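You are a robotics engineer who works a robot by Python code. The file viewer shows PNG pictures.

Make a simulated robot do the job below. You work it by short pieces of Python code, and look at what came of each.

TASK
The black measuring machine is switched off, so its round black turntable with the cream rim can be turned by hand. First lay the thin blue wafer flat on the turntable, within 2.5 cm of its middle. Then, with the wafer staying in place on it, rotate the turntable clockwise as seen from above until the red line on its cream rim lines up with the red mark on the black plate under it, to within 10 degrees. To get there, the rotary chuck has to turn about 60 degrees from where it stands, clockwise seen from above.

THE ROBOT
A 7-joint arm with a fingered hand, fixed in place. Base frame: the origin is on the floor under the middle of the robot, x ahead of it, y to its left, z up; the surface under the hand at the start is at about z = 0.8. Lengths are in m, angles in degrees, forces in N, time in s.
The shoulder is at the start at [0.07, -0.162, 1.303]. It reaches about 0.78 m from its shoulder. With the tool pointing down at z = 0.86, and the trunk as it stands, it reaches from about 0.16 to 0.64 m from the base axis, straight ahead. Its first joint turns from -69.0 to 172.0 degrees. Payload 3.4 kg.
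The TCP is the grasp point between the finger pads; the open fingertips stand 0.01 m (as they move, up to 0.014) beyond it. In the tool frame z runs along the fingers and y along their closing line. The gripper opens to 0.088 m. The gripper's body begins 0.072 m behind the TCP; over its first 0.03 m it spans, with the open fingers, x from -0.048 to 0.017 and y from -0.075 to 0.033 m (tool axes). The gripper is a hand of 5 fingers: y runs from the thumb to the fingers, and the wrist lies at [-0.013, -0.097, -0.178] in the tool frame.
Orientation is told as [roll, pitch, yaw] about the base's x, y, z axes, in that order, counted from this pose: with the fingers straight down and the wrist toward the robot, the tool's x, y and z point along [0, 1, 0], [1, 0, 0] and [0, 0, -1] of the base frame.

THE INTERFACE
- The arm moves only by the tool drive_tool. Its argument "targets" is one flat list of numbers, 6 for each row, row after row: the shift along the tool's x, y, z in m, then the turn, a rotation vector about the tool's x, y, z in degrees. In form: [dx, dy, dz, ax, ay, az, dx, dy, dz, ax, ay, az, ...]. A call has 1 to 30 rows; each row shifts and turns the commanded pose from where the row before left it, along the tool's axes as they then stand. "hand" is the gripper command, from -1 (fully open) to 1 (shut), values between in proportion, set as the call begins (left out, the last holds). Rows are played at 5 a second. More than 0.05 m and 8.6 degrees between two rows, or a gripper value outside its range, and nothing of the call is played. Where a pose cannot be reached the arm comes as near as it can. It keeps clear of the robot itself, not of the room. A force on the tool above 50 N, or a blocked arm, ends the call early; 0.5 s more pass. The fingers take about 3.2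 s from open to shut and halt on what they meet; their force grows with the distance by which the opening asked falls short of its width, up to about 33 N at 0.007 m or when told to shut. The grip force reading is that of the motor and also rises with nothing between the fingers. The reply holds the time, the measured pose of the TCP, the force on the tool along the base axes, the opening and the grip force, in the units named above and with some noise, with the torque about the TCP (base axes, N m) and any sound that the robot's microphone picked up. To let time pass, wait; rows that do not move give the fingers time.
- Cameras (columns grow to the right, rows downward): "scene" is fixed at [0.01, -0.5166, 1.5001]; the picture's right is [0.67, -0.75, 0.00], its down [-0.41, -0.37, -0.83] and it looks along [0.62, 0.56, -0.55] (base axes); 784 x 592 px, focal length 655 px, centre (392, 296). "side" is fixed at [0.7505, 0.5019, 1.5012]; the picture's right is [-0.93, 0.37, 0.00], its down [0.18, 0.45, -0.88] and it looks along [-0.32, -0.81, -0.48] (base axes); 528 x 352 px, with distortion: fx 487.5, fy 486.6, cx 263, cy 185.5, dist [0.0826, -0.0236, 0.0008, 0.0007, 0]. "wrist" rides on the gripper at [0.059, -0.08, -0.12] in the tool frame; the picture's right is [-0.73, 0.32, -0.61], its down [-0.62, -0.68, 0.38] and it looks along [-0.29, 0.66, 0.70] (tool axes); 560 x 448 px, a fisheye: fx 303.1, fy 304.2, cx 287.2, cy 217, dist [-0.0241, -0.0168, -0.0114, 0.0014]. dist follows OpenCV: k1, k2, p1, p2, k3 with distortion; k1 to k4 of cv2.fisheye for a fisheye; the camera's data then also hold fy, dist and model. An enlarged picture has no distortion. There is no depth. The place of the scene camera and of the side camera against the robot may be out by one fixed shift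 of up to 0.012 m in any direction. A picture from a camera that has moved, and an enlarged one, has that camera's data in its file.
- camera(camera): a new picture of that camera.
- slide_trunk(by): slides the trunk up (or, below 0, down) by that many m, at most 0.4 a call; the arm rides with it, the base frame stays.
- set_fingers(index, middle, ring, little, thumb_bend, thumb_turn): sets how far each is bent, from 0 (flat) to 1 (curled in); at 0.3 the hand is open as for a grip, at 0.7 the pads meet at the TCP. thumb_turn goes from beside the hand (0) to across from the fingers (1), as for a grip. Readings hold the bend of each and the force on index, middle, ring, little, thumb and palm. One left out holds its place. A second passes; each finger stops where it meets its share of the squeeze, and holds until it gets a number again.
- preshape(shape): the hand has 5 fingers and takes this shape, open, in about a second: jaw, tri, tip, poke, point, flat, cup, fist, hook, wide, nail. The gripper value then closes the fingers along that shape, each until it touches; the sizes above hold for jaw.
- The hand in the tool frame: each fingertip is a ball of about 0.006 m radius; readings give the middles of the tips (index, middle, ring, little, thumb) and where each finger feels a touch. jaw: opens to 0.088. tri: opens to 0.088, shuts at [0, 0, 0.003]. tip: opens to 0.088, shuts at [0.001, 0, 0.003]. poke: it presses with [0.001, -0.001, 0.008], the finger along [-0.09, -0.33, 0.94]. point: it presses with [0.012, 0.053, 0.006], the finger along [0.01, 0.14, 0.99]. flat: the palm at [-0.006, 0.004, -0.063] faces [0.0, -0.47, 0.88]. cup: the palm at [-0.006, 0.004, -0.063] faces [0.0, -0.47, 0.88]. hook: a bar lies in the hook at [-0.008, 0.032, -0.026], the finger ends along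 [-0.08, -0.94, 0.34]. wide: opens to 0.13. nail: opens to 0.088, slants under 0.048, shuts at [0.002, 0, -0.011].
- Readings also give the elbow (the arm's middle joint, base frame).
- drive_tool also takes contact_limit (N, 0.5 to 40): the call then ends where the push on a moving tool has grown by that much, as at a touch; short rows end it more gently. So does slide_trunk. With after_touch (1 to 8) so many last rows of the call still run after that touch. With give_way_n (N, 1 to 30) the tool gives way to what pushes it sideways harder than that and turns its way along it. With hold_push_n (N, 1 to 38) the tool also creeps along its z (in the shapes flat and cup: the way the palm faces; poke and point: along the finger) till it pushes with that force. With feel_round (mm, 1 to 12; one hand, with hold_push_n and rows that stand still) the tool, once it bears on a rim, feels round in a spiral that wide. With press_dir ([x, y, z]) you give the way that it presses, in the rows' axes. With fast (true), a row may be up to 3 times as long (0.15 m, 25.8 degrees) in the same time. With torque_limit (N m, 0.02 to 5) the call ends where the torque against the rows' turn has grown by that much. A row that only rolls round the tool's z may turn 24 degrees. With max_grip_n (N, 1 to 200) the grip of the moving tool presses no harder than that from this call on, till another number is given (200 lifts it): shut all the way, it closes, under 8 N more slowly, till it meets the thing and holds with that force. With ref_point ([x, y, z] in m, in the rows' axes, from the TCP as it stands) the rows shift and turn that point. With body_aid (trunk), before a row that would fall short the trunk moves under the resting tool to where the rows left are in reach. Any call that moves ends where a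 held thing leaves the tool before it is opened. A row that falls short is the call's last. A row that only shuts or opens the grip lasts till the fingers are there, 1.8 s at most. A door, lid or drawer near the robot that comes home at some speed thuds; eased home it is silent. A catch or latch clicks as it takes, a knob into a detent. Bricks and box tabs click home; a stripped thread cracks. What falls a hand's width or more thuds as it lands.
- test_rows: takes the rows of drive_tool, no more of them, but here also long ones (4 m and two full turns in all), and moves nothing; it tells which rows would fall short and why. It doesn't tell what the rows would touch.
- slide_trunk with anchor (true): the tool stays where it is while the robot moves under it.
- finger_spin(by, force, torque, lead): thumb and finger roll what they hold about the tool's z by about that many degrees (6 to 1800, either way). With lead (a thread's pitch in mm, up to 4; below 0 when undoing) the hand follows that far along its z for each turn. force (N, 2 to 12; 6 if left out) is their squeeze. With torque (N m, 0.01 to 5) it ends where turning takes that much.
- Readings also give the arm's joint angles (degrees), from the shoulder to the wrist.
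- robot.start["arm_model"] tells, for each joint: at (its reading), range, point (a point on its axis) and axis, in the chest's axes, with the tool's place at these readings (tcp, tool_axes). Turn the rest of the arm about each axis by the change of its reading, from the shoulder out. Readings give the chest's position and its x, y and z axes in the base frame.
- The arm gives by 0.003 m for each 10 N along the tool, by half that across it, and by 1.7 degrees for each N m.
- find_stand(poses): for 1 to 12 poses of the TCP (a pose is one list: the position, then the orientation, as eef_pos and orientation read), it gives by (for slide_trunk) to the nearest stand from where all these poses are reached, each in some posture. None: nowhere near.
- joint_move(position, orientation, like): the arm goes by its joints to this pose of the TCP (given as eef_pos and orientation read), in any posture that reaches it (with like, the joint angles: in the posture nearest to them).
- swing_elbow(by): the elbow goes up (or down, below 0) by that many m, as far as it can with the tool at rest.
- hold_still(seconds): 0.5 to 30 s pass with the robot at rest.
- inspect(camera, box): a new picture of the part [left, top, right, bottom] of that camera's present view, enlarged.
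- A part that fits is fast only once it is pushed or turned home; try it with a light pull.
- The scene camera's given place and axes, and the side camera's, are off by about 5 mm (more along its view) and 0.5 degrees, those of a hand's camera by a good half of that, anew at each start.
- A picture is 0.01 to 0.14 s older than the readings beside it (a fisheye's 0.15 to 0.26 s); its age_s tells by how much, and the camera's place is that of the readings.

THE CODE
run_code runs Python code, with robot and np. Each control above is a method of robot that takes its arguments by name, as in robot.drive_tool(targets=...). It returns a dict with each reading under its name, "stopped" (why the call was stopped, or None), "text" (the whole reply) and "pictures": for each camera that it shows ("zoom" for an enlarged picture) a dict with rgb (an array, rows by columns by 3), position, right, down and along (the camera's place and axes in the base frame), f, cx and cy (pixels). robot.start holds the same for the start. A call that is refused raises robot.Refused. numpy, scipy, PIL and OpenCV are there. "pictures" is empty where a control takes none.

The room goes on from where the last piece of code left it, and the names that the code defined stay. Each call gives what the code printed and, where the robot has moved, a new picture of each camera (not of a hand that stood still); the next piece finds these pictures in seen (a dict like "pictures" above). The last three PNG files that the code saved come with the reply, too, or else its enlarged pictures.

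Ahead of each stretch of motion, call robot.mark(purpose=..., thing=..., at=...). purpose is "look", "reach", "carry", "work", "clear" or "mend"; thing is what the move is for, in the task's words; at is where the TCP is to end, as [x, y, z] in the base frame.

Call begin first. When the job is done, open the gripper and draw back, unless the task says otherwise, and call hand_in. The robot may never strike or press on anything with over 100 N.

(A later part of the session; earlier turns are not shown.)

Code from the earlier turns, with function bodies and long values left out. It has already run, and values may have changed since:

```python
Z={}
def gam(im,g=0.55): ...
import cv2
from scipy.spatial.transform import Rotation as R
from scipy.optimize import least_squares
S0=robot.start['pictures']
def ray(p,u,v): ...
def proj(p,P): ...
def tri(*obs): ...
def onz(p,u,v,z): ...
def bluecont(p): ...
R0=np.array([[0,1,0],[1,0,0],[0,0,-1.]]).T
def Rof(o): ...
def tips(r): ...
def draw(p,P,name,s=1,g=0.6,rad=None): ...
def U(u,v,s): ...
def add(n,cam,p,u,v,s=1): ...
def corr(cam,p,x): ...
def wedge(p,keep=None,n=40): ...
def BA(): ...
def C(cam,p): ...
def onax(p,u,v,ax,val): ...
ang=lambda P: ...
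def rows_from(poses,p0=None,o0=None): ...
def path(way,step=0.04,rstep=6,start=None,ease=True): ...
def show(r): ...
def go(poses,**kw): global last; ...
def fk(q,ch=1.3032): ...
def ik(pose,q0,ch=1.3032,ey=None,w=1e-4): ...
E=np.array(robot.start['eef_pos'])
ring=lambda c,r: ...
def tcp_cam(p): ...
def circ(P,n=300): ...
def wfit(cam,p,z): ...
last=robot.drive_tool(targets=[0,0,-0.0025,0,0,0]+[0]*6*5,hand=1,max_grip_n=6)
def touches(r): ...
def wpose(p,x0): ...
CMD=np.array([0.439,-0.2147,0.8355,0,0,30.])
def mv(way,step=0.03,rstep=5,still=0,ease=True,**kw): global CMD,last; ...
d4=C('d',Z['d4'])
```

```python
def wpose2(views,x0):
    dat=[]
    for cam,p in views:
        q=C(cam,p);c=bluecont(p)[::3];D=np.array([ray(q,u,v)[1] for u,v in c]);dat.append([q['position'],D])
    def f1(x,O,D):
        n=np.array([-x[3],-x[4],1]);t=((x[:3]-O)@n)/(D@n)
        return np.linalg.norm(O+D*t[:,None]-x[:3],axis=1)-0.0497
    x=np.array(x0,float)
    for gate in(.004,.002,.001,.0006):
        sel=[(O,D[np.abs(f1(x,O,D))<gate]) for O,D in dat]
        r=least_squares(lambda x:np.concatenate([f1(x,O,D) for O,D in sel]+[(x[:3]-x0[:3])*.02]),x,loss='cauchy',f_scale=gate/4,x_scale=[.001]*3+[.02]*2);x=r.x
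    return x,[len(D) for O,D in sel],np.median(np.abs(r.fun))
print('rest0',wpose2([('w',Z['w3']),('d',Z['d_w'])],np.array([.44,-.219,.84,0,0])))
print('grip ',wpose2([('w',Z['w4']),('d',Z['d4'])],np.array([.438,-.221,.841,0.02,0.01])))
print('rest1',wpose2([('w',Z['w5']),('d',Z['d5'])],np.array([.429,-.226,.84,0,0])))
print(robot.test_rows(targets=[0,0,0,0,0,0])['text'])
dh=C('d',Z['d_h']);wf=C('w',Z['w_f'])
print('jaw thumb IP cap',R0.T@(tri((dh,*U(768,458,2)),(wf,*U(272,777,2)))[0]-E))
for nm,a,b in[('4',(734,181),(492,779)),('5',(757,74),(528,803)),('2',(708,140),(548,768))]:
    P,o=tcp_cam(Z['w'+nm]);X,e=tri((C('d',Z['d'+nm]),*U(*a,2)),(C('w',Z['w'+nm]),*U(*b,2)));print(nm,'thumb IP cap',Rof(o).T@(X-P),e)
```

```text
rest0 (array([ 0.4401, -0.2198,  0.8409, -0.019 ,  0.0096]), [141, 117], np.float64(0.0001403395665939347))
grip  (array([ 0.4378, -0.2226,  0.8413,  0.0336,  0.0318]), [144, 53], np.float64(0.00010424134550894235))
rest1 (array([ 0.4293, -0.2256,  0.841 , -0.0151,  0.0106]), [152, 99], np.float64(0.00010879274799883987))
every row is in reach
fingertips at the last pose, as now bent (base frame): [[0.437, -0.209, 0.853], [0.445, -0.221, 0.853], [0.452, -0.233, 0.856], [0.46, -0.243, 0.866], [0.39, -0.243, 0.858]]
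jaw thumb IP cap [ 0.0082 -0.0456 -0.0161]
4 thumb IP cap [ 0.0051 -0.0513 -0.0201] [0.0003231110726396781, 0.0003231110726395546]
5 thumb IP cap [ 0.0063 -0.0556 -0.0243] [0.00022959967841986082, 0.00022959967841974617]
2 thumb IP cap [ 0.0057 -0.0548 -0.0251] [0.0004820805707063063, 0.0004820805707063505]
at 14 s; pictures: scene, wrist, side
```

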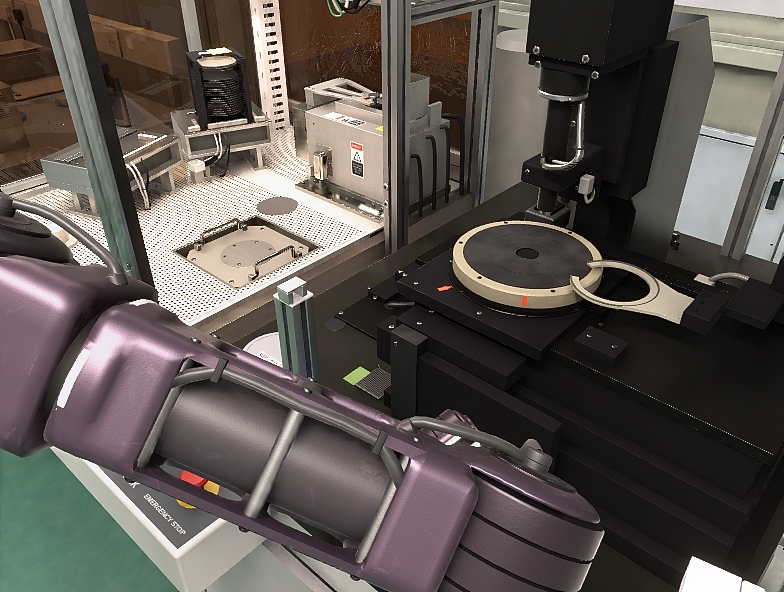

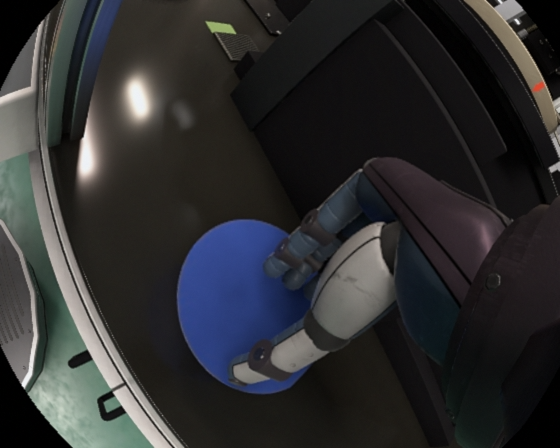

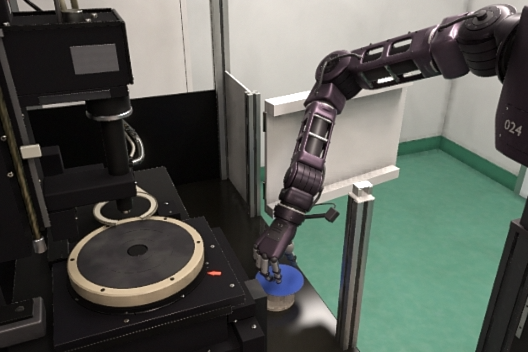

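```python
AT=np.array([0,0.6028,0.7979]);AT/=np.linalg.norm(AT);G0=np.degrees(np.arctan2(AT[1],AT[2]))
# pose = x,y,z, heading, dip of tool z (when rolled palm-up), roll about the hand's axis
def Mof(o): return R.from_euler('yz',[-(90-G0-o[1]-G0),o[0]],degrees=True).as_matrix()@R0@R.from_rotvec(AT*np.radians(o[2])).as_matrix()
def std(p): return np.r_[p[:3],R.from_matrix(Mof(p[3:])@R0.T).as_euler('xyz',degrees=True)]
print(Mof([0,17,180]),std(np.array([0,0,0,30,90-2*G0,0])))
WC=np.array([0.4295,-0.2256,0.8405])
CU=np.r_[CMD[:3],30,90-2*G0,0]
def hd(a): return np.array([np.cos(np.radians(a)),np.sin(np.radians(a)),0])
for PSI in(35,45,55):
    pre=WC-0.075*hd(PSI);gr=WC-0.038*hd(PSI)
    way=[[0.428,-0.225,0.89,32,16,22],[pre[0],pre[1],0.89,PSI-3,17,130],[pre[0],pre[1],0.846,PSI,17,180]]
    P=path(way,step=0.03,rstep=8,start=list(CU))
    rest=[[gr[0],gr[1],0.8425,PSI,17,180],[gr[0],gr[1],1.0,PSI,17,180],[0.43,-0.23,1.11,PSI*.7,17,180],[0.55,-0.17,1.11,10,17,180],[0.667,-0.141,1.078,0,17,180],[0.66,-0.141,1.066,0,38,180]]
    q=np.array(last['joint angles']);print('PSI',PSI,len(P))
    for i,p in enumerate(list(P)+rest):
        q,e=ik(std(np.array(p)),q)
        if i>=len(P)-1 or i%6==0:print(np.array(p).round(3),q.round(0),round(e,3),fk(q)[2][3].round(3),fk(q)[2][5].round(3))
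    print(robot.test_rows(targets=rows_from([std(np.array(p)) for p in list(P[1::2])+[P[-1]]+rest],CMD[:3],CMD[3:]))['text'])
```

```text
[[ 0.     -0.2924  0.9563]
 [-1.     -0.      0.    ]
 [ 0.     -0.9563 -0.2924]] [ 0.  0.  0.  0.  0. 30.]
PSI 35 25
[ 0.439 -0.215  0.861 30.292 15.875  2.595] [  53.   61.  -97.  100. -148.   23. -135.] 0.0 [ 0.206 -0.418  1.195] [ 0.362 -0.276  1.038]
[ 0.412 -0.238  0.89  32.    16.242 46.907] [  47.   71.  -90.  104. -135.   20. -108.] 0.0 [ 0.163 -0.444  1.215] [ 0.334 -0.322  1.057]
[ 0.379 -0.261  0.89  32.    16.798 93.916] [  28.   77.  -76.  106. -137.   15.  -65.] 0.0 [ 0.12  -0.456  1.221] [ 0.284 -0.354  1.043]
[  0.368  -0.269   0.887  32.219  17.    140.925] [   5.   77.  -56.  109. -144.   15.  -16.] 0.0 [ 0.092 -0.457  1.211] [ 0.252 -0.352  1.031]
[  0.368  -0.269   0.846  35.     17.    180.   ] [  -4.   68.  -47.  103. -137.   16.    7.] 0.0 [ 0.078 -0.44   1.167] [ 0.245 -0.34   0.991]
[  0.398  -0.247   0.842  35.     17.    180.   ] [   3.   63.  -49.  101. -135.   21.    4.] 0.0 [ 0.095 -0.427  1.145] [ 0.275 -0.318  0.987]
[  0.398  -0.247   1.     35.     17.    180.   ] [   7.   86.  -42.  128. -130.   31.   20.] 0.0 [ 0.095 -0.468  1.263] [ 0.275 -0.318  1.145]
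[  0.43  -0.23   1.11  24.5   17.   180.  ] [  24.   82.  -32.  138. -120.   58.   33.] 0.0 [ 0.113 -0.466  1.262] [ 0.296 -0.277  1.255]
[  0.55  -0.17   1.11  10.    17.   180.  ] [  55.   50.  -55.  118. -133.   81.   47.] 0.0 [ 0.253 -0.385  1.192] [ 0.408 -0.182  1.255]
[  0.667  -0.141   1.078   0.     17.    180.   ] [  62.   29.  -60.   83. -142.   75.   45.] 0.0 [ 0.323 -0.292  1.184] [ 0.525 -0.128  1.223]
[  0.66   -0.141   1.066   0.     38.    180.   ] [  77.   25.  -75.   64. -114.   81.   38.] 0.0 [ 0.355 -0.265  1.246] [ 0.579 -0.128  1.252]
every row is in reach
fingertips at the last pose, as now bent (base frame): [[0.663, -0.145, 1.068], [0.661, -0.132, 1.065], [0.658, -0.118, 1.065], [0.649, -0.105, 1.069], [0.691, -0.141, 1.11]]
PSI 45 25
[ 0.439 -0.215  0.861 30.236 15.875  2.607] [  53.   61.  -97.  100. -148.   23. -134.] 0.0 [ 0.206 -0.418  1.195] [ 0.362 -0.276  1.038]
[ 0.413 -0.24   0.89  34.388 16.243 46.92 ] [  50.   70.  -93.  103. -128.   18. -115.] 0.0 [ 0.168 -0.443  1.219] [ 0.339 -0.327  1.057]
[ 0.386 -0.269  0.89  38.988 16.797 93.818] [  46.   76.  -95.  101. -101.   11. -103.] 0.0 [ 0.14  -0.455  1.232] [ 0.303 -0.373  1.043]
[  0.376  -0.279   0.887  42.739  17.    140.793] [ 44.  78. -97. 101. -82.   7. -79.] 0.0 [ 0.13  -0.458  1.234] [ 0.278 -0.382  1.031]
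[  0.376  -0.279   0.846  45.     17.    180.   ] [ 38.  72. -97.  96. -66.   3. -60.] 0.0 [ 0.14  -0.448  1.207] [ 0.267 -0.37   0.991]
[  0.403  -0.252   0.842  45.     17.    180.   ] [  29.   68.  -82.   95. -104.   10.  -23.] 0.0 [ 0.142 -0.437  1.181] [ 0.293 -0.344  0.987]
[  0.403  -0.252   1.     45.     17.    180.   ] [  39.   87.  -73.  122. -105.   27.  -10.] 0.0 [ 0.102 -0.469  1.274] [ 0.293 -0.344  1.145]
[  0.43  -0.23   1.11  31.5   17.   180.  ] [  51.   87.  -62.  135. -112.   50.   22.] 0.0 [ 0.11  -0.469  1.287] [ 0.303 -0.293  1.255]
[  0.55  -0.17   1.11  10.    17.   180.  ] [  62.   53.  -64.  118. -131.   77.   51.] 0.0 [ 0.256 -0.393  1.217] [ 0.408 -0.182  1.255]
[  0.667  -0.141   1.078   0.     17.    180.   ] [  67.   31.  -68.   83. -138.   72.   50.] 0.0 [ 0.327 -0.3    1.203] [ 0.525 -0.128  1.223]
[  0.66   -0.141   1.066   0.     38.    180.   ] [  77.   25.  -75.   64. -114.   81.   38.] 0.0 [ 0.355 -0.265  1.246] [ 0.579 -0.128  1.252]
every row is in reach
fingertips at the last pose, as now bent (base frame): [[0.662, -0.145, 1.068], [0.66, -0.132, 1.065], [0.658, -0.118, 1.065], [0.649, -0.105, 1.069], [0.691, -0.141, 1.11]]
PSI 55 25
[ 0.439 -0.215  0.861 30.201 15.875  2.632] [  53.   61.  -97.  100. -148.   23. -134.] 0.0 [ 0.206 -0.418  1.195] [ 0.361 -0.276  1.038]
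[ 0.415 -0.241  0.89  36.027 16.244 47.085] [  53.   70.  -96.  102. -123.   17. -121.] 0.0 [ 0.172 -0.443  1.222] [ 0.344 -0.331  1.057]
[ 0.394 -0.275  0.89  46.256 16.795 93.474] [  47.   74.  -93.   95.  -68.   17. -142.] 0.0 [ 0.148 -0.452  1.227] [ 0.325 -0.389  1.043]
[  0.386  -0.287   0.887  52.862  17.    140.473] [  44.   76.  -94.   92.  -50.   19. -119.] 0.0 [ 0.14  -0.454  1.228] [ 0.308 -0.406  1.031]
[  0.386  -0.287   0.846  55.     17.    180.   ] [ 42.  71. -98.  88. -35.  16. -97.] 0.0 [ 0.151 -0.444  1.205] [ 0.295 -0.396  0.991]
[  0.408  -0.257   0.842  55.     17.    180.   ] [  50.   66. -107.   88.  -39.   12.  -89.] 0.0 [ 0.178 -0.433  1.2  ] [ 0.316 -0.366  0.987]
[  0.408  -0.257   1.     55.     17.    180.   ] [ 65.  86. -98. 115. -81.  30. -40.] 0.0 [ 0.114 -0.467  1.278] [ 0.316 -0.366  1.145]
[  0.43  -0.23   1.11  38.5   17.   180.  ] [  76.   88.  -87.  132. -103.   46.    8.] 0.0 [ 0.108 -0.469  1.295] [ 0.311 -0.308  1.255]
[  0.55  -0.17   1.11  10.    17.   180.  ] [  76.   56.  -83.  118. -129.   69.   58.] 0.0 [ 0.262 -0.4    1.26 ] [ 0.408 -0.182  1.255]
[  0.667  -0.141   1.078   0.     17.    180.   ] [  76.   33.  -84.   83. -131.   65.   57.] 0.0 [ 0.335 -0.308  1.242] [ 0.525 -0.128  1.223]
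[  0.66   -0.141   1.066   0.     38.    180.   ] [  79.   25.  -79.   64. -111.   79.   39.] 0.0 [ 0.356 -0.267  1.253] [ 0.579 -0.128  1.252]
every row is in reach
fingertips at the last pose, as now bent (base frame): [[0.662, -0.145, 1.068], [0.661, -0.132, 1.065], [0.658, -0.118, 1.065], [0.649, -0.105, 1.069], [0.691, -0.141, 1.11]]
at 18 s; pictures: scene, wrist, side
```

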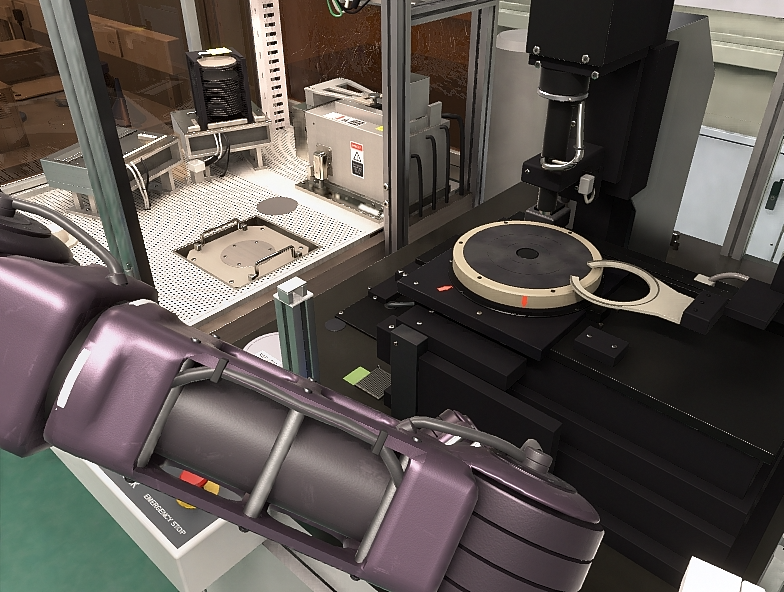

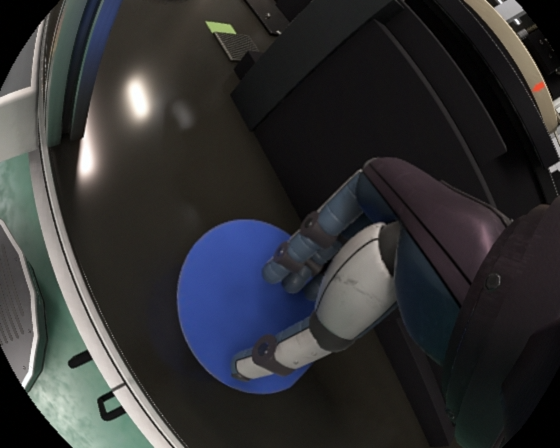

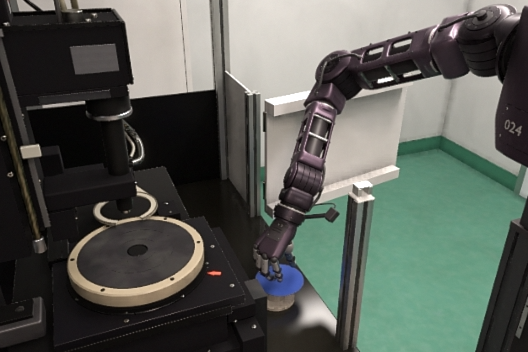

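```python
Z['s_d']=robot.inspect(camera='scene',box=[660,510,784,592])['pictures']['zoom']
Z['d_d']=robot.inspect(camera='side',box=[240,30,440,160])['pictures']['zoom']
draw(C('s',Z['s_d']),None,'a.png',1,g=1.5);draw(C('d',Z['d_d']),np.array([last['elbow']]),'b.png',2,g=1,rad=.06)
```

```text
at 20 s; pictures: a.png, b.png
```

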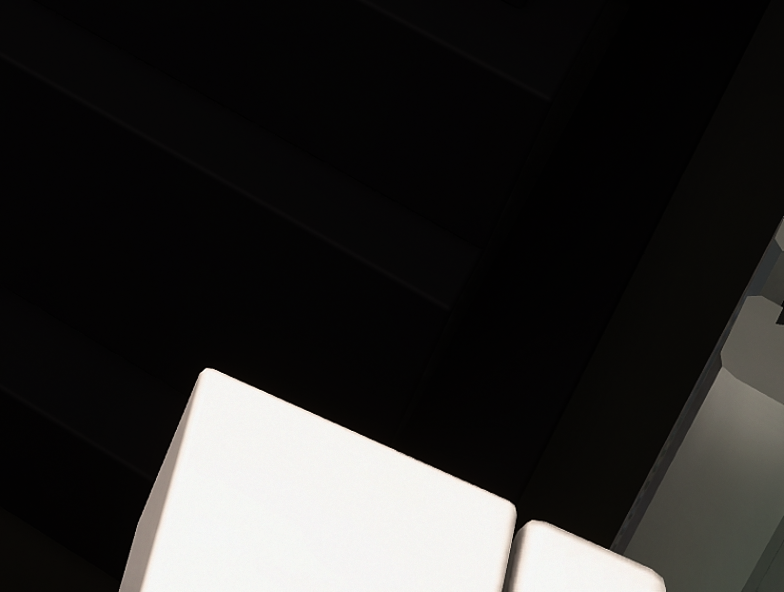

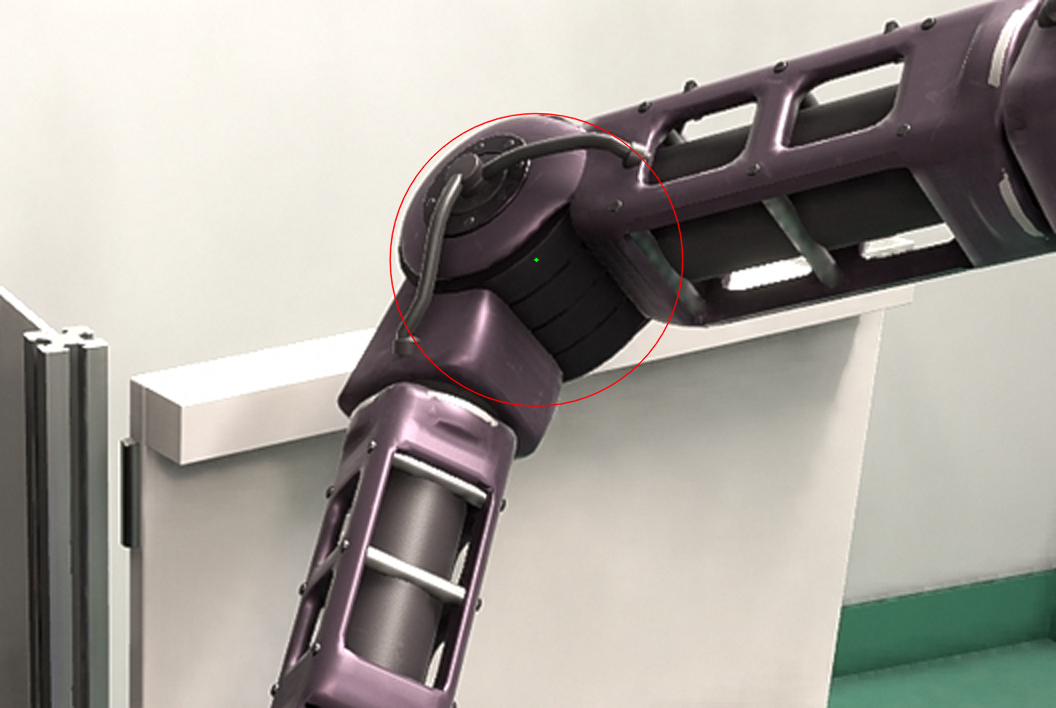

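```python
dd=C('d',Z['d_d']);D0,e=tri((C('s',Z['s_d']),205,369),(dd,*U(182,405,2)));D1=onz(C('d',S0['side']),414,76,D0[2]);print(D0,e,D1,onz(dd,*U(358,372,2),D0[2]))
def ddoor(P):
    u=(D1-D0)/np.linalg.norm(D1-D0);v=P-D0;v=v-u*np.clip(v@u,0,.45);v[2]=max(v[2],0);return np.linalg.norm(v)
print('now',ddoor(np.array(last['elbow'])))
for PSI in(28,32,36):
  for d in(.07,.038):
    pre=WC-d*hd(PSI);q=np.array(last['joint angles']);q[6]+=170
    out=[]
    for j1 in(60,45,30,15,0,-15):
        pose=std(np.array([pre[0],pre[1],0.845,PSI,17,180]))
        def f(q):
            p,M,J=fk(q);return np.r_[(p-pose[:3])*10,R.from_matrix(M@Rof(pose[3:]).T).as_rotvec()*3,(q[0]-j1)*.01]
        q=least_squares(f,q).x;J=fk(q)[2];out.append((j1,int(q[4]),int(q[5]),round(float(ddoor(J[3])),3)))
    print(PSI,d,out)
```

```text
[ 0.3329 -0.491   1.1172] [0.0004475371720543393, 0.0004475371720543904] [-0.1004 -0.5619  1.1172] [ 0.2432 -0.5034  1.1172]
now 0.11714219699785261
28 0.07 [(60, -214, 26, 0.126), (45, -204, 22, 0.115), (30, -194, 20, 0.109), (15, -181, 19, 0.104), (0, -166, 20, 0.103), (-15, -148, 24, 0.114)]
28 0.038 [(60, -205, 25, 0.125), (45, -192, 22, 0.112), (30, -180, 21, 0.105), (15, -166, 22, 0.102), (0, -153, 25, 0.108), (-15, -139, 35, 0.15)]
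32 0.07 [(60, -219, 20, 0.127), (45, -205, 16, 0.117), (30, -190, 15, 0.11), (15, -172, 14, 0.105), (0, -154, 16, 0.103), (-15, -135, 23, 0.114)]
32 0.038 [(60, -208, 20, 0.125), (45, -190, 17, 0.113), (30, -173, 17, 0.105), (15, -157, 18, 0.102), (0, -142, 23, 0.107), (-15, -130, 36, 0.152)]
36 0.07 [(60, -225, 15, 0.128), (45, -206, 11, 0.118), (30, -181, 9, 0.111), (15, -155, 11, 0.106), (0, -135, 15, 0.103), (-15, -122, 24, 0.114)]
36 0.038 [(60, -211, 14, 0.126), (45, -186, 12, 0.114), (30, -161, 13, 0.106), (15, -142, 16, 0.102), (0, -130, 22, 0.107), (-15, -123, 40, 0.158)]
at 20 s; pictures: none, as the robot has not moved
```

```python
PSI=36
pre=WC-0.07*hd(PSI)
def mu(way,step=0.03,rstep=8,still=0,ease=True,dry=False,**kw):
    global last,CU
    P=path(way,step=step,rstep=rstep,start=list(CU),ease=ease);s=std(CU)
    rows=rows_from([std(p) for p in P],s[:3],s[3:])+[0.]*6*still
    if dry: return P,rows
    last=robot.drive_tool(targets=rows,**kw);print(last['text'])
    CU=np.array(P[-1])
    return last
way=[[0.428,-0.224,0.885,31,16,22],[pre[0],pre[1],0.882,PSI-1,17,135],[pre[0],pre[1],0.846,PSI,17,180]]
P,rows=mu(way,dry=True)
HP=np.array([[x,y,z] for x in(.008,-.009,-.025) for y,z in((.016,.003),(.028,-.008),(.036,-.028),(.028,-.068))]+[[-.036,.018,-.011],[-.04,.024,-.04],[-.04,.02,-.067],[0,-.016,.003],[0,-.05,.002]])
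gaps=[]
for p in P:
    X=p[:3]+HP@Mof(p[3:]).T;d=np.hypot(np.maximum(np.linalg.norm(X[:,:2]-WC[:2],axis=1)-.05,0),X[:,2]-WC[2])-.007;gaps.append((d.min(),X[:,2].min()-.0075-.801))
print(len(P),np.array(gaps).T.round(3))
assert np.min(gaps)>0.005
robot.mark(purpose='mend',thing='thin blue wafer',at=[float(a) for a in (WC-0.038*hd(PSI)+[0,0,.002])])
r=mu(way,hand=0.69,max_grip_n=15);print(tips(r))
```

```text
25 [[0.009 0.016 0.026 0.028 0.026 0.023 0.021 0.019 0.017 0.016 0.015 0.017 0.02  0.023 0.024 0.026 0.027 0.027 0.026 0.023 0.018 0.015 0.015 0.016
  0.016]
 [0.048 0.055 0.065 0.067 0.065 0.062 0.06  0.058 0.056 0.055 0.053 0.052 0.051 0.049 0.047 0.046 0.044 0.044 0.042 0.038 0.032 0.025 0.018 0.013
  0.011]]
t: 25.3
eef_pos: [0.3724, -0.2674, 0.8455]
orientation: [-0.3, 73.0, -144.3]
ft_force: [0.0, 0.0, -0.5]
wrist_torque: [-0.01, -0.01, 0.0]
opening: 0.0205
grasp_force: 0.0
shape: wide
bend: [0.61, 0.61, 0.61, 0.61, 0.62, 1.0]
finger forces: [0.0, 0.1, 0.0, 0.0, 0.0, 0.1]
fingertips: [[0.0058, 0.0157, 0.0027], [-0.0089, 0.0155, 0.0034], [-0.0232, 0.0164, 0.0], [-0.0361, 0.0183, -0.0097], [-0.0009, -0.0167, 0.003]]
joint angles: [-3.3, 67.5, -46.8, 103.0, -134.2, 16.7, 2.9]
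elbow: [0.0857, -0.4352, 1.1644]
joints allow a turn about the tool's z of: [0.0, -160.0]
trunk travel left (down, up): [-0.789, 0.151]
chest position: [0.0004, -0.0023, 1.3037]
chest axes: [[1.0, 0.0, 0.0002], [0.0, 1.0, 0.0022], [-0.0002, -0.0022, 1.0]]
[[ 0.3742 -0.2733  0.8297]
 [ 0.3661 -0.2609  0.8297]
 [ 0.3549 -0.2514  0.8299]
 [ 0.3393 -0.2468  0.8309]
 [ 0.3782 -0.2621  0.8606]]
at 25 s; pictures: scene, wrist, side
```

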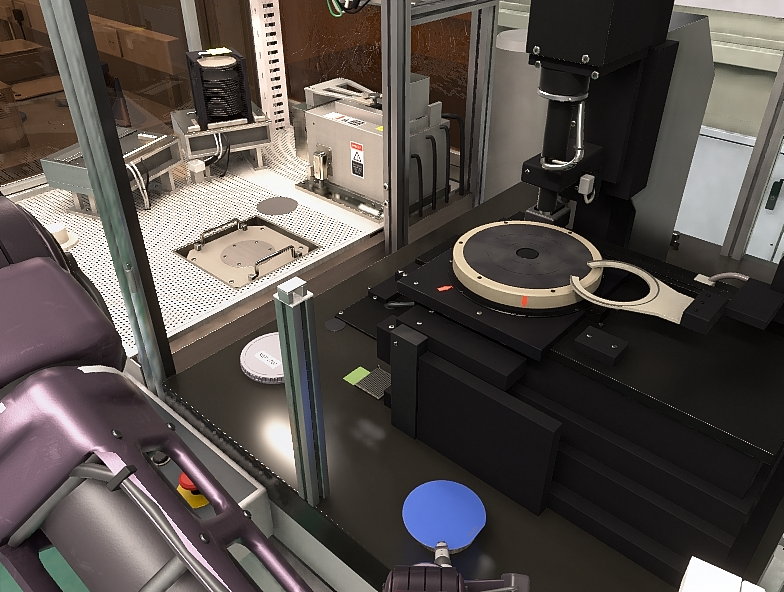

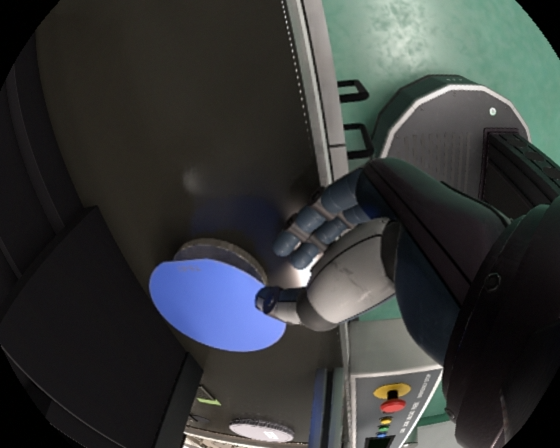

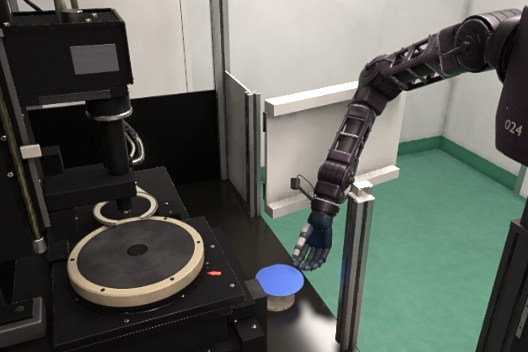

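```python
Z['w6']=robot.inspect(camera='wrist',box=[135,180,345,365])['pictures']['zoom']
Z['d6']=robot.inspect(camera='side',box=[240,225,350,315])['pictures']['zoom']
Z['s6']=robot.inspect(camera='scene',box=[380,470,520,580])['pictures']['zoom']
for z in(0.838,0.84,0.842):print(z,wfit('w',Z['w6'],z),wfit('d',Z['d6'],z),wfit('s',Z['s6'],z))
print(wpose2([('w',Z['w6']),('d',Z['d6']),('s',Z['s6'])],np.array([.429,-.226,.84,0,0])),tcp_cam(Z['w6']),std(CU))
draw(C('w',Z['w6']),tips(last),'a.png',2,rad=.006);draw(C('d',Z['d6']),tips(last),'b.png',2,rad=.006)
```

```text
0.838 (array([ 0.43  , -0.2251,  0.0503]), np.float64(0.72)) (array([ 0.427 , -0.2289,  0.0497]), np.float64(0.65)) (array([ 0.4313, -0.223 ,  0.0499]), np.float64(0.83))
0.84 (array([ 0.4284, -0.2275,  0.0495]), np.float64(0.72)) (array([ 0.428 , -0.2267,  0.0496]), np.float64(0.66)) (array([ 0.43  , -0.2239,  0.0497]), np.float64(0.83))
0.842 (array([ 0.4268, -0.2299,  0.0486]), np.float64(0.72)) (array([ 0.429 , -0.2245,  0.0494]), np.float64(0.66)) (array([ 0.4287, -0.2248,  0.0496]), np.float64(0.83))
(array([ 0.4323, -0.2221,  0.8362,  0.0088,  0.0055]), [98, 4, 334], np.float64(0.00014900977719933123)) (array([ 0.3713, -0.2676,  0.8445]), array([  -0.3497,   73.0886, -144.3348])) [   0.3729   -0.2667    0.846     0.       73.     -144.    ]
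at 25 s; pictures: a.png, b.png
```

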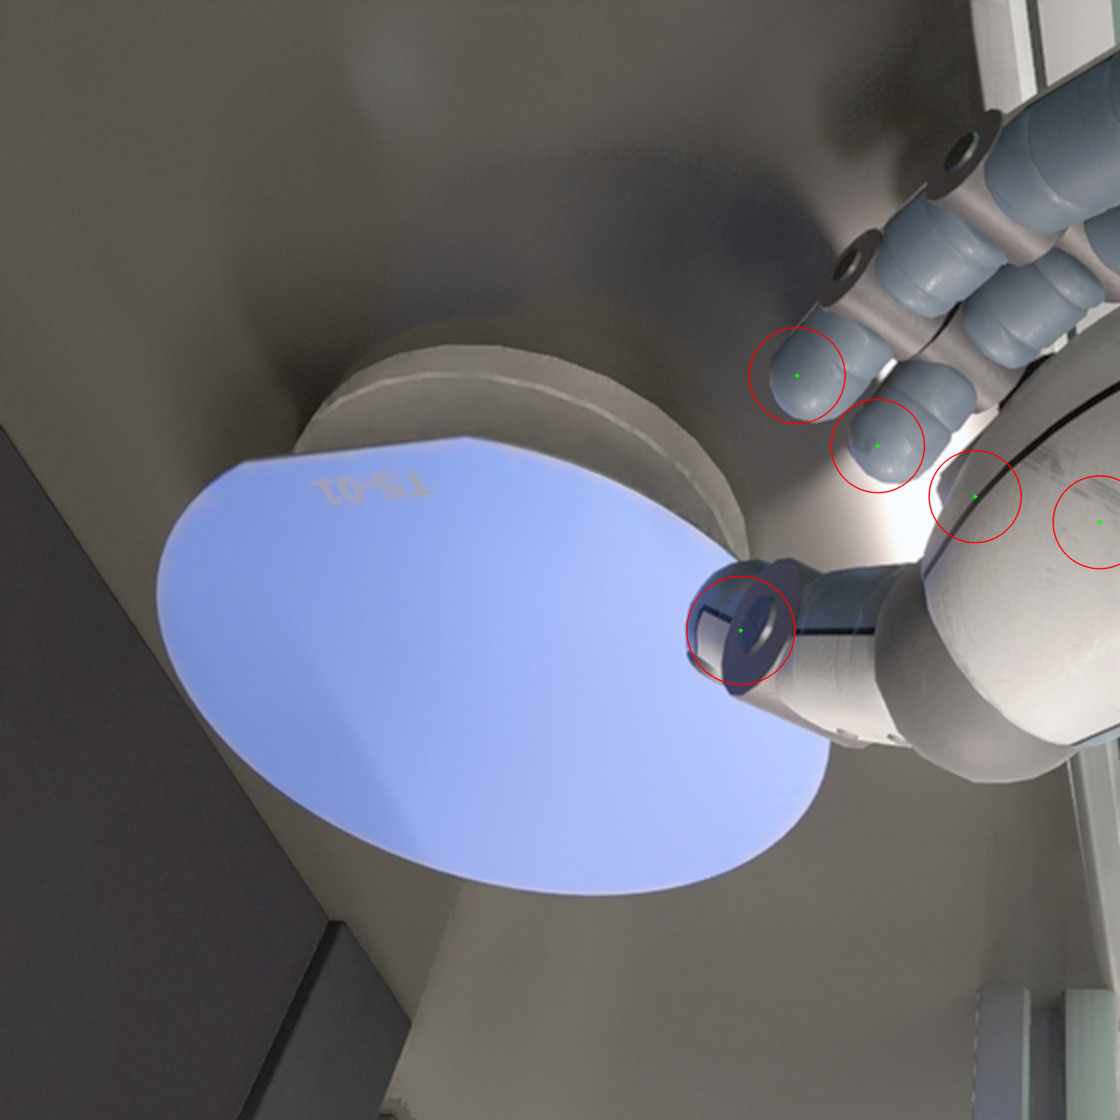

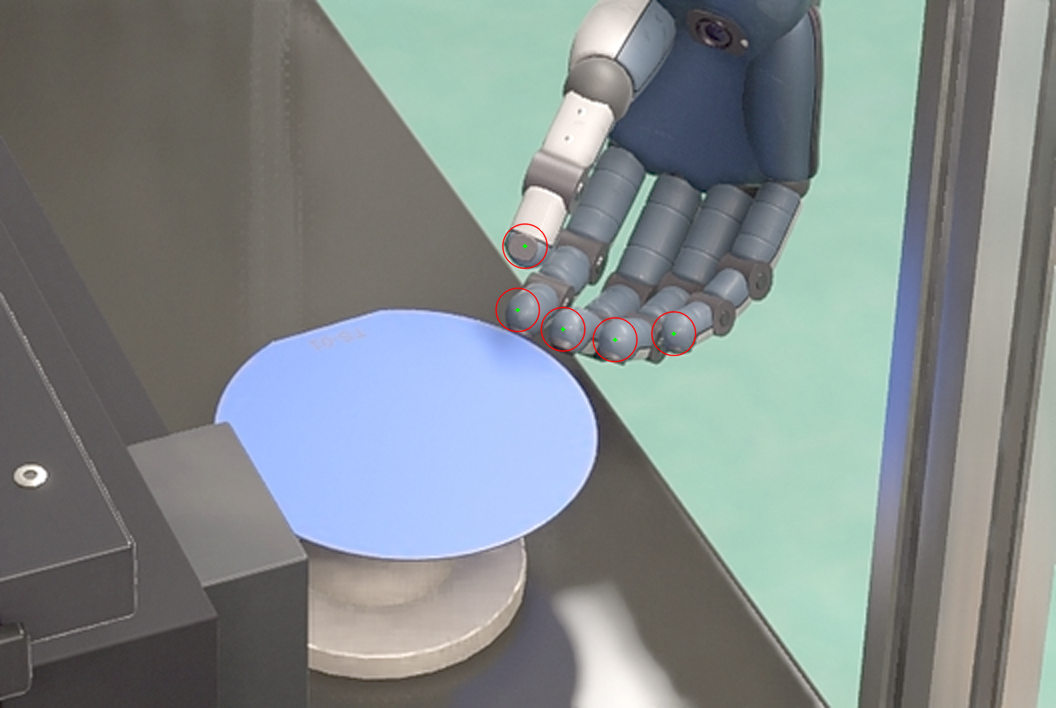

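```python
gr=WC-0.036*hd(PSI)+0.002*hd(PSI-90)
r=mu([[gr[0]-0.017*hd(PSI)[0],gr[1]-0.017*hd(PSI)[1],0.8435,PSI,17,180],[gr[0],gr[1],0.8428,PSI,17,180]],step=0.014)
assert not r['stopped'] and max(r['finger forces'])<0.5
last=robot.drive_tool(targets=[0.]*6*3,hand=1,max_grip_n=15);print(last['text']);print(tips(last))
Z['w7']=robot.inspect(camera='wrist',box=[150,180,360,365])['pictures']['zoom']
Z['d7']=robot.inspect(camera='side',box=[235,240,330,315])['pictures']['zoom']
draw(C('w',Z['w7']),tips(last),'a.png',2,rad=.006);draw(C('d',Z['d7']),tips(last),'b.png',2,rad=.006)
```

```text
t: 26.6
eef_pos: [0.4003, -0.2494, 0.844]
orientation: [-0.3, 73.0, -144.1]
ft_force: [0.9, -0.4, 0.2]
wrist_torque: [0.02, 0.03, -0.02]
opening: 0.0205
grasp_force: 0.1
shape: wide
bend: [0.61, 0.61, 0.61, 0.61, 0.62, 1.0]
finger forces: [0.0, 0.0, 0.1, 0.0, 0.0, 0.1]
fingertips: [[0.0058, 0.0157, 0.0027], [-0.0089, 0.0155, 0.0034], [-0.0232, 0.0164, 0.0], [-0.0361, 0.0183, -0.0097], [-0.0009, -0.0167, 0.003]]
joint angles: [2.7, 63.2, -48.4, 100.8, -132.1, 21.4, 0.3]
elbow: [0.0971, -0.4301, 1.1454]
joints allow a turn about the tool's z of: [0.0, -20.0]
trunk travel left (down, up): [-0.789, 0.151]
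chest position: [0.0008, -0.0022, 1.3037]
chest axes: [[1.0, 0.0, -0.0001], [0.0, 1.0, 0.0021], [0.0001, -0.0021, 1.0]]
t: 28.4
eef_pos: [0.4005, -0.2492, 0.8445]
orientation: [0.0, 73.1, -143.8]
ft_force: [-0.1, 1.1, 0.6]
mean force: [0.04, 0.1, 0.27]
wrist_torque: [0.0, -0.08, 0.04]
opening: 0.0
grasp_force: 15.2
shape: wide
bend: [0.7, 0.71, 0.71, 0.71, 0.7, 1.0]
finger forces: [8.7, 3.0, 2.6, 0.0, 15.2, 0.1]
fingertips: [[0.005, 0.0062, 0.0035], [-0.0106, 0.0049, 0.0034], [-0.0233, 0.0032, 0.0], [-0.0356, 0.0029, -0.0103], [-0.0004, -0.0031, 0.0026]]
touch: [[0.0054, 0.0033, 0.002], [-0.0091, 0.001, 0.0001], [-0.0218, -0.0012, -0.0015], -, [-0.0002, 0.0012, 0.005]]
joint angles: [2.6, 63.2, -48.3, 100.8, -132.2, 21.3, 0.4]
elbow: [0.0971, -0.4301, 1.1454]
joints allow a turn about the tool's z of: [0.0, -20.0]
trunk travel left (down, up): [-0.789, 0.151]
chest position: [0.0006, -0.0021, 1.3037]
chest axes: [[1.0, 0.0, 0.0001], [0.0, 1.0, 0.002], [-0.0001, -0.002, 1.0]]
[[ 0.4047 -0.2523  0.8376]
 [ 0.3957 -0.2396  0.8388]
 [ 0.386  -0.2309  0.8414]
 [ 0.3708 -0.2268  0.8447]
 [ 0.403  -0.2469  0.8467]]
at 28 s; pictures: scene, wrist, side, a.png, b.png
```

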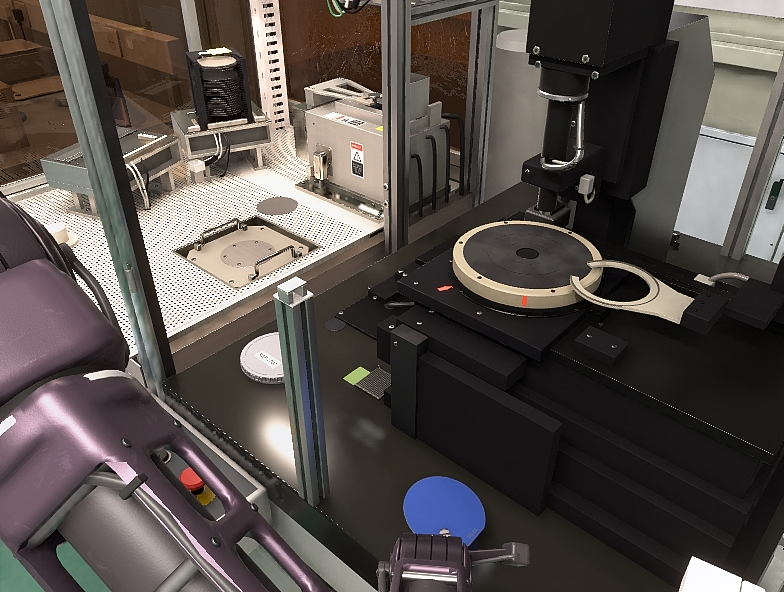

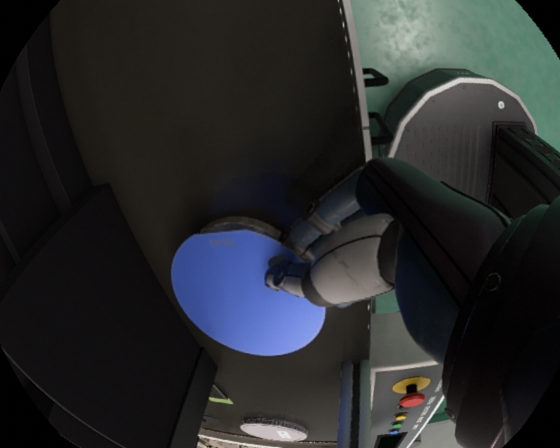

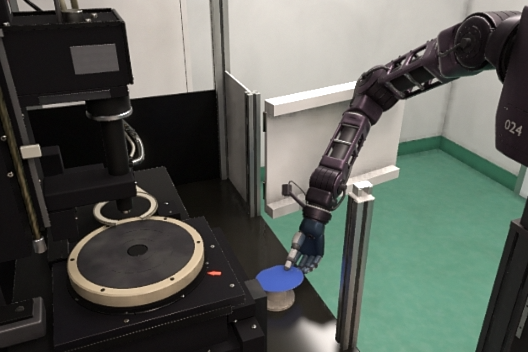

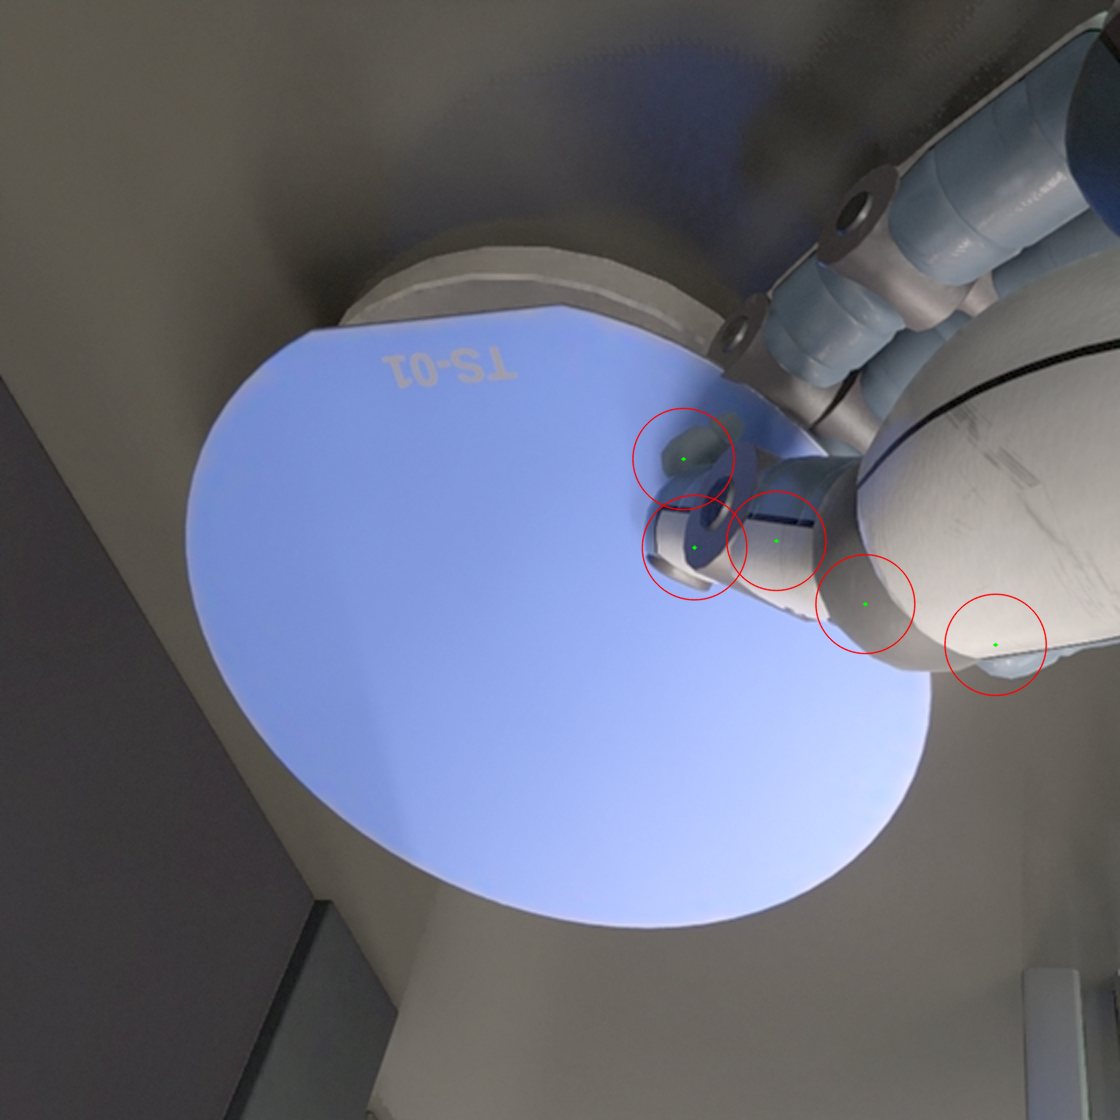

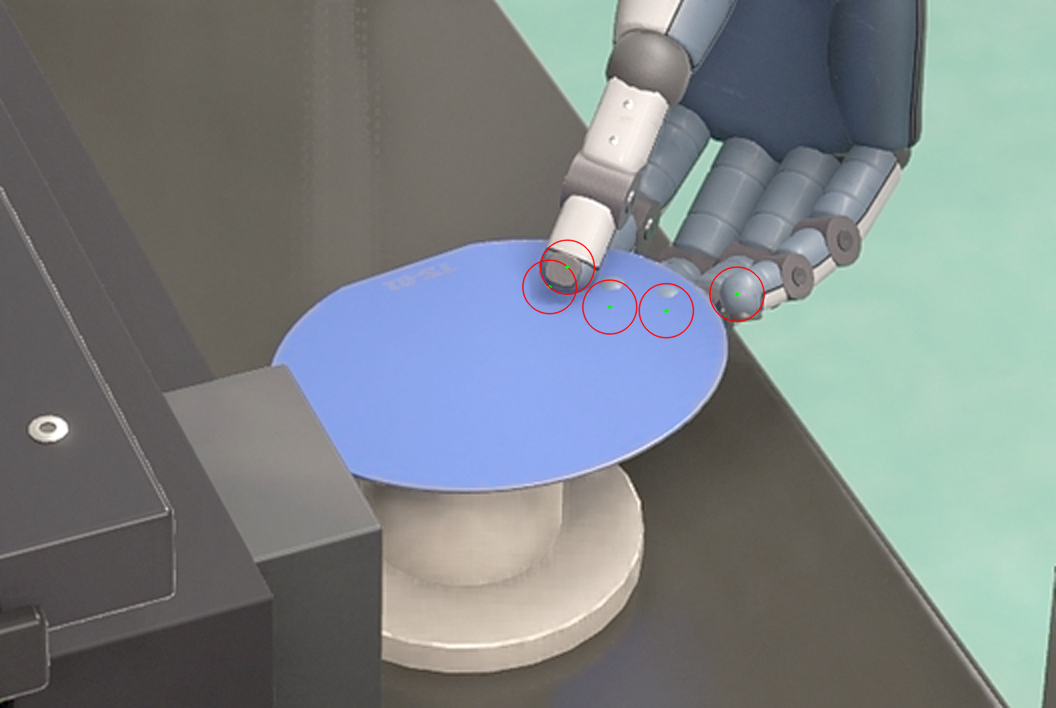

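```python
def wpose3(views,x0,n=40):
    dat=[]
    for cam,p in views:
        q=C(cam,p);c=bluecont(p);h=cv2.convexHull(c.astype(np.float32))
        c=c[[abs(cv2.pointPolygonTest(h,(float(u),float(v)),True))<1.0 for u,v in c]]
        c=c[np.linspace(0,len(c)-1,120).astype(int)]
        dat.append([q['position'],np.array([ray(q,u,v)[1] for u,v in c])])
    def f(x):
        out=[]
        for O,D in dat:
            nn=np.array([-x[3],-x[4],1]);t=((x[:3]-O)@nn)/(D@nn);out.append(np.linalg.norm(O+D*t[:,None]-x[:3],axis=1)-0.0497)
        return np.concatenate(out)
    rng=np.random.default_rng(1);best=None
    for i in range(n):
        r=least_squares(f,np.array(x0)+rng.normal(size=5)*[.002,.002,.002,.1,.1],loss='cauchy',f_scale=.0005,x_scale=[.001]*3+[.02]*2)
        if best is None or r.cost<best.cost:best=r
    return best.x,(np.abs(best.fun)<.0006).reshape(len(dat),-1).mean(1)
def inhand(x,r):
    M=Rof(r['orientation']);n=np.array([-x[3],-x[4],1]);n/=np.linalg.norm(n)
    return M.T@(x[:3]-r['eef_pos']),M.T@n
x,q=wpose3([('w',Z['w7']),('d',Z['d7'])],[.429,-.226,.843,0,0.1]);print(x,q,inhand(x,last))
robot.mark(purpose='carry',thing='thin blue wafer',at=[0.67,-0.141,1.078])
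r=mu([[CU[0],CU[1],0.865,PSI,17,180]],step=0.014)
Z['w8']=robot.inspect(camera='wrist',box=[150,180,360,365])['pictures']['zoom']
Z['d8']=robot.inspect(camera='side',box=[235,235,330,310])['pictures']['zoom']
x,q=wpose3([('w',Z['w8']),('d',Z['d8'])],[.429,-.226,.86,0,0.1]);print(x,q,inhand(x,last))
draw(C('w',Z['w8']),tips(last),'a.png',2,rad=.006);draw(C('d',Z['d8']),tips(last),'b.png',2,rad=.006)
```

```text
[ 0.4283 -0.2277  0.843  -0.0551  0.173 ] [0.8 0.8] (array([-0.001 , -0.0087,  0.0341]), array([ 0.1693, -0.9249, -0.3403]))
t: 29.9
eef_pos: [0.4001, -0.2489, 0.8674]
orientation: [-0.2, 73.0, -143.9]
ft_force: [0.4, 0.8, -0.7]
wrist_torque: [-0.02, -0.01, 0.0]
opening: 0.0
grasp_force: 14.9
shape: wide
bend: [0.69, 0.71, 0.72, 0.71, 0.7, 1.0]
finger forces: [9.1, 2.8, 1.4, 0.0, 13.2, 0.0]
fingertips: [[0.005, 0.0062, 0.0035], [-0.0097, 0.0043, 0.0017], [-0.0237, 0.0008, 0.0002], [-0.0356, 0.0029, -0.0103], [0.0012, -0.0026, 0.002]]
touch: [[0.0049, 0.0029, 0.0029], [-0.0092, -0.0004, 0.002], [-0.0223, -0.0034, -0.0009], -, [0.0003, 0.0011, 0.0027]]
joint angles: [1.5, 66.0, -45.8, 105.7, -133.1, 23.9, 3.4]
elbow: [0.0941, -0.4369, 1.1588]
joints allow a turn about the tool's z of: [10.0, -20.0]
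trunk travel left (down, up): [-0.789, 0.151]
chest position: [0.0006, -0.0022, 1.3037]
chest axes: [[1.0, 0.0, 0.0], [0.0, 1.0, 0.0022], [0.0, -0.0022, 1.0]]
[ 0.4267 -0.2264  0.8571 -0.3139  0.0939] [0.75 0.8 ] (array([-0.0023, -0.0003,  0.0362]), array([ 0.2475, -0.9639, -0.0985]))
at 30 s; pictures: scene, wrist, side, a.png, b.png
```

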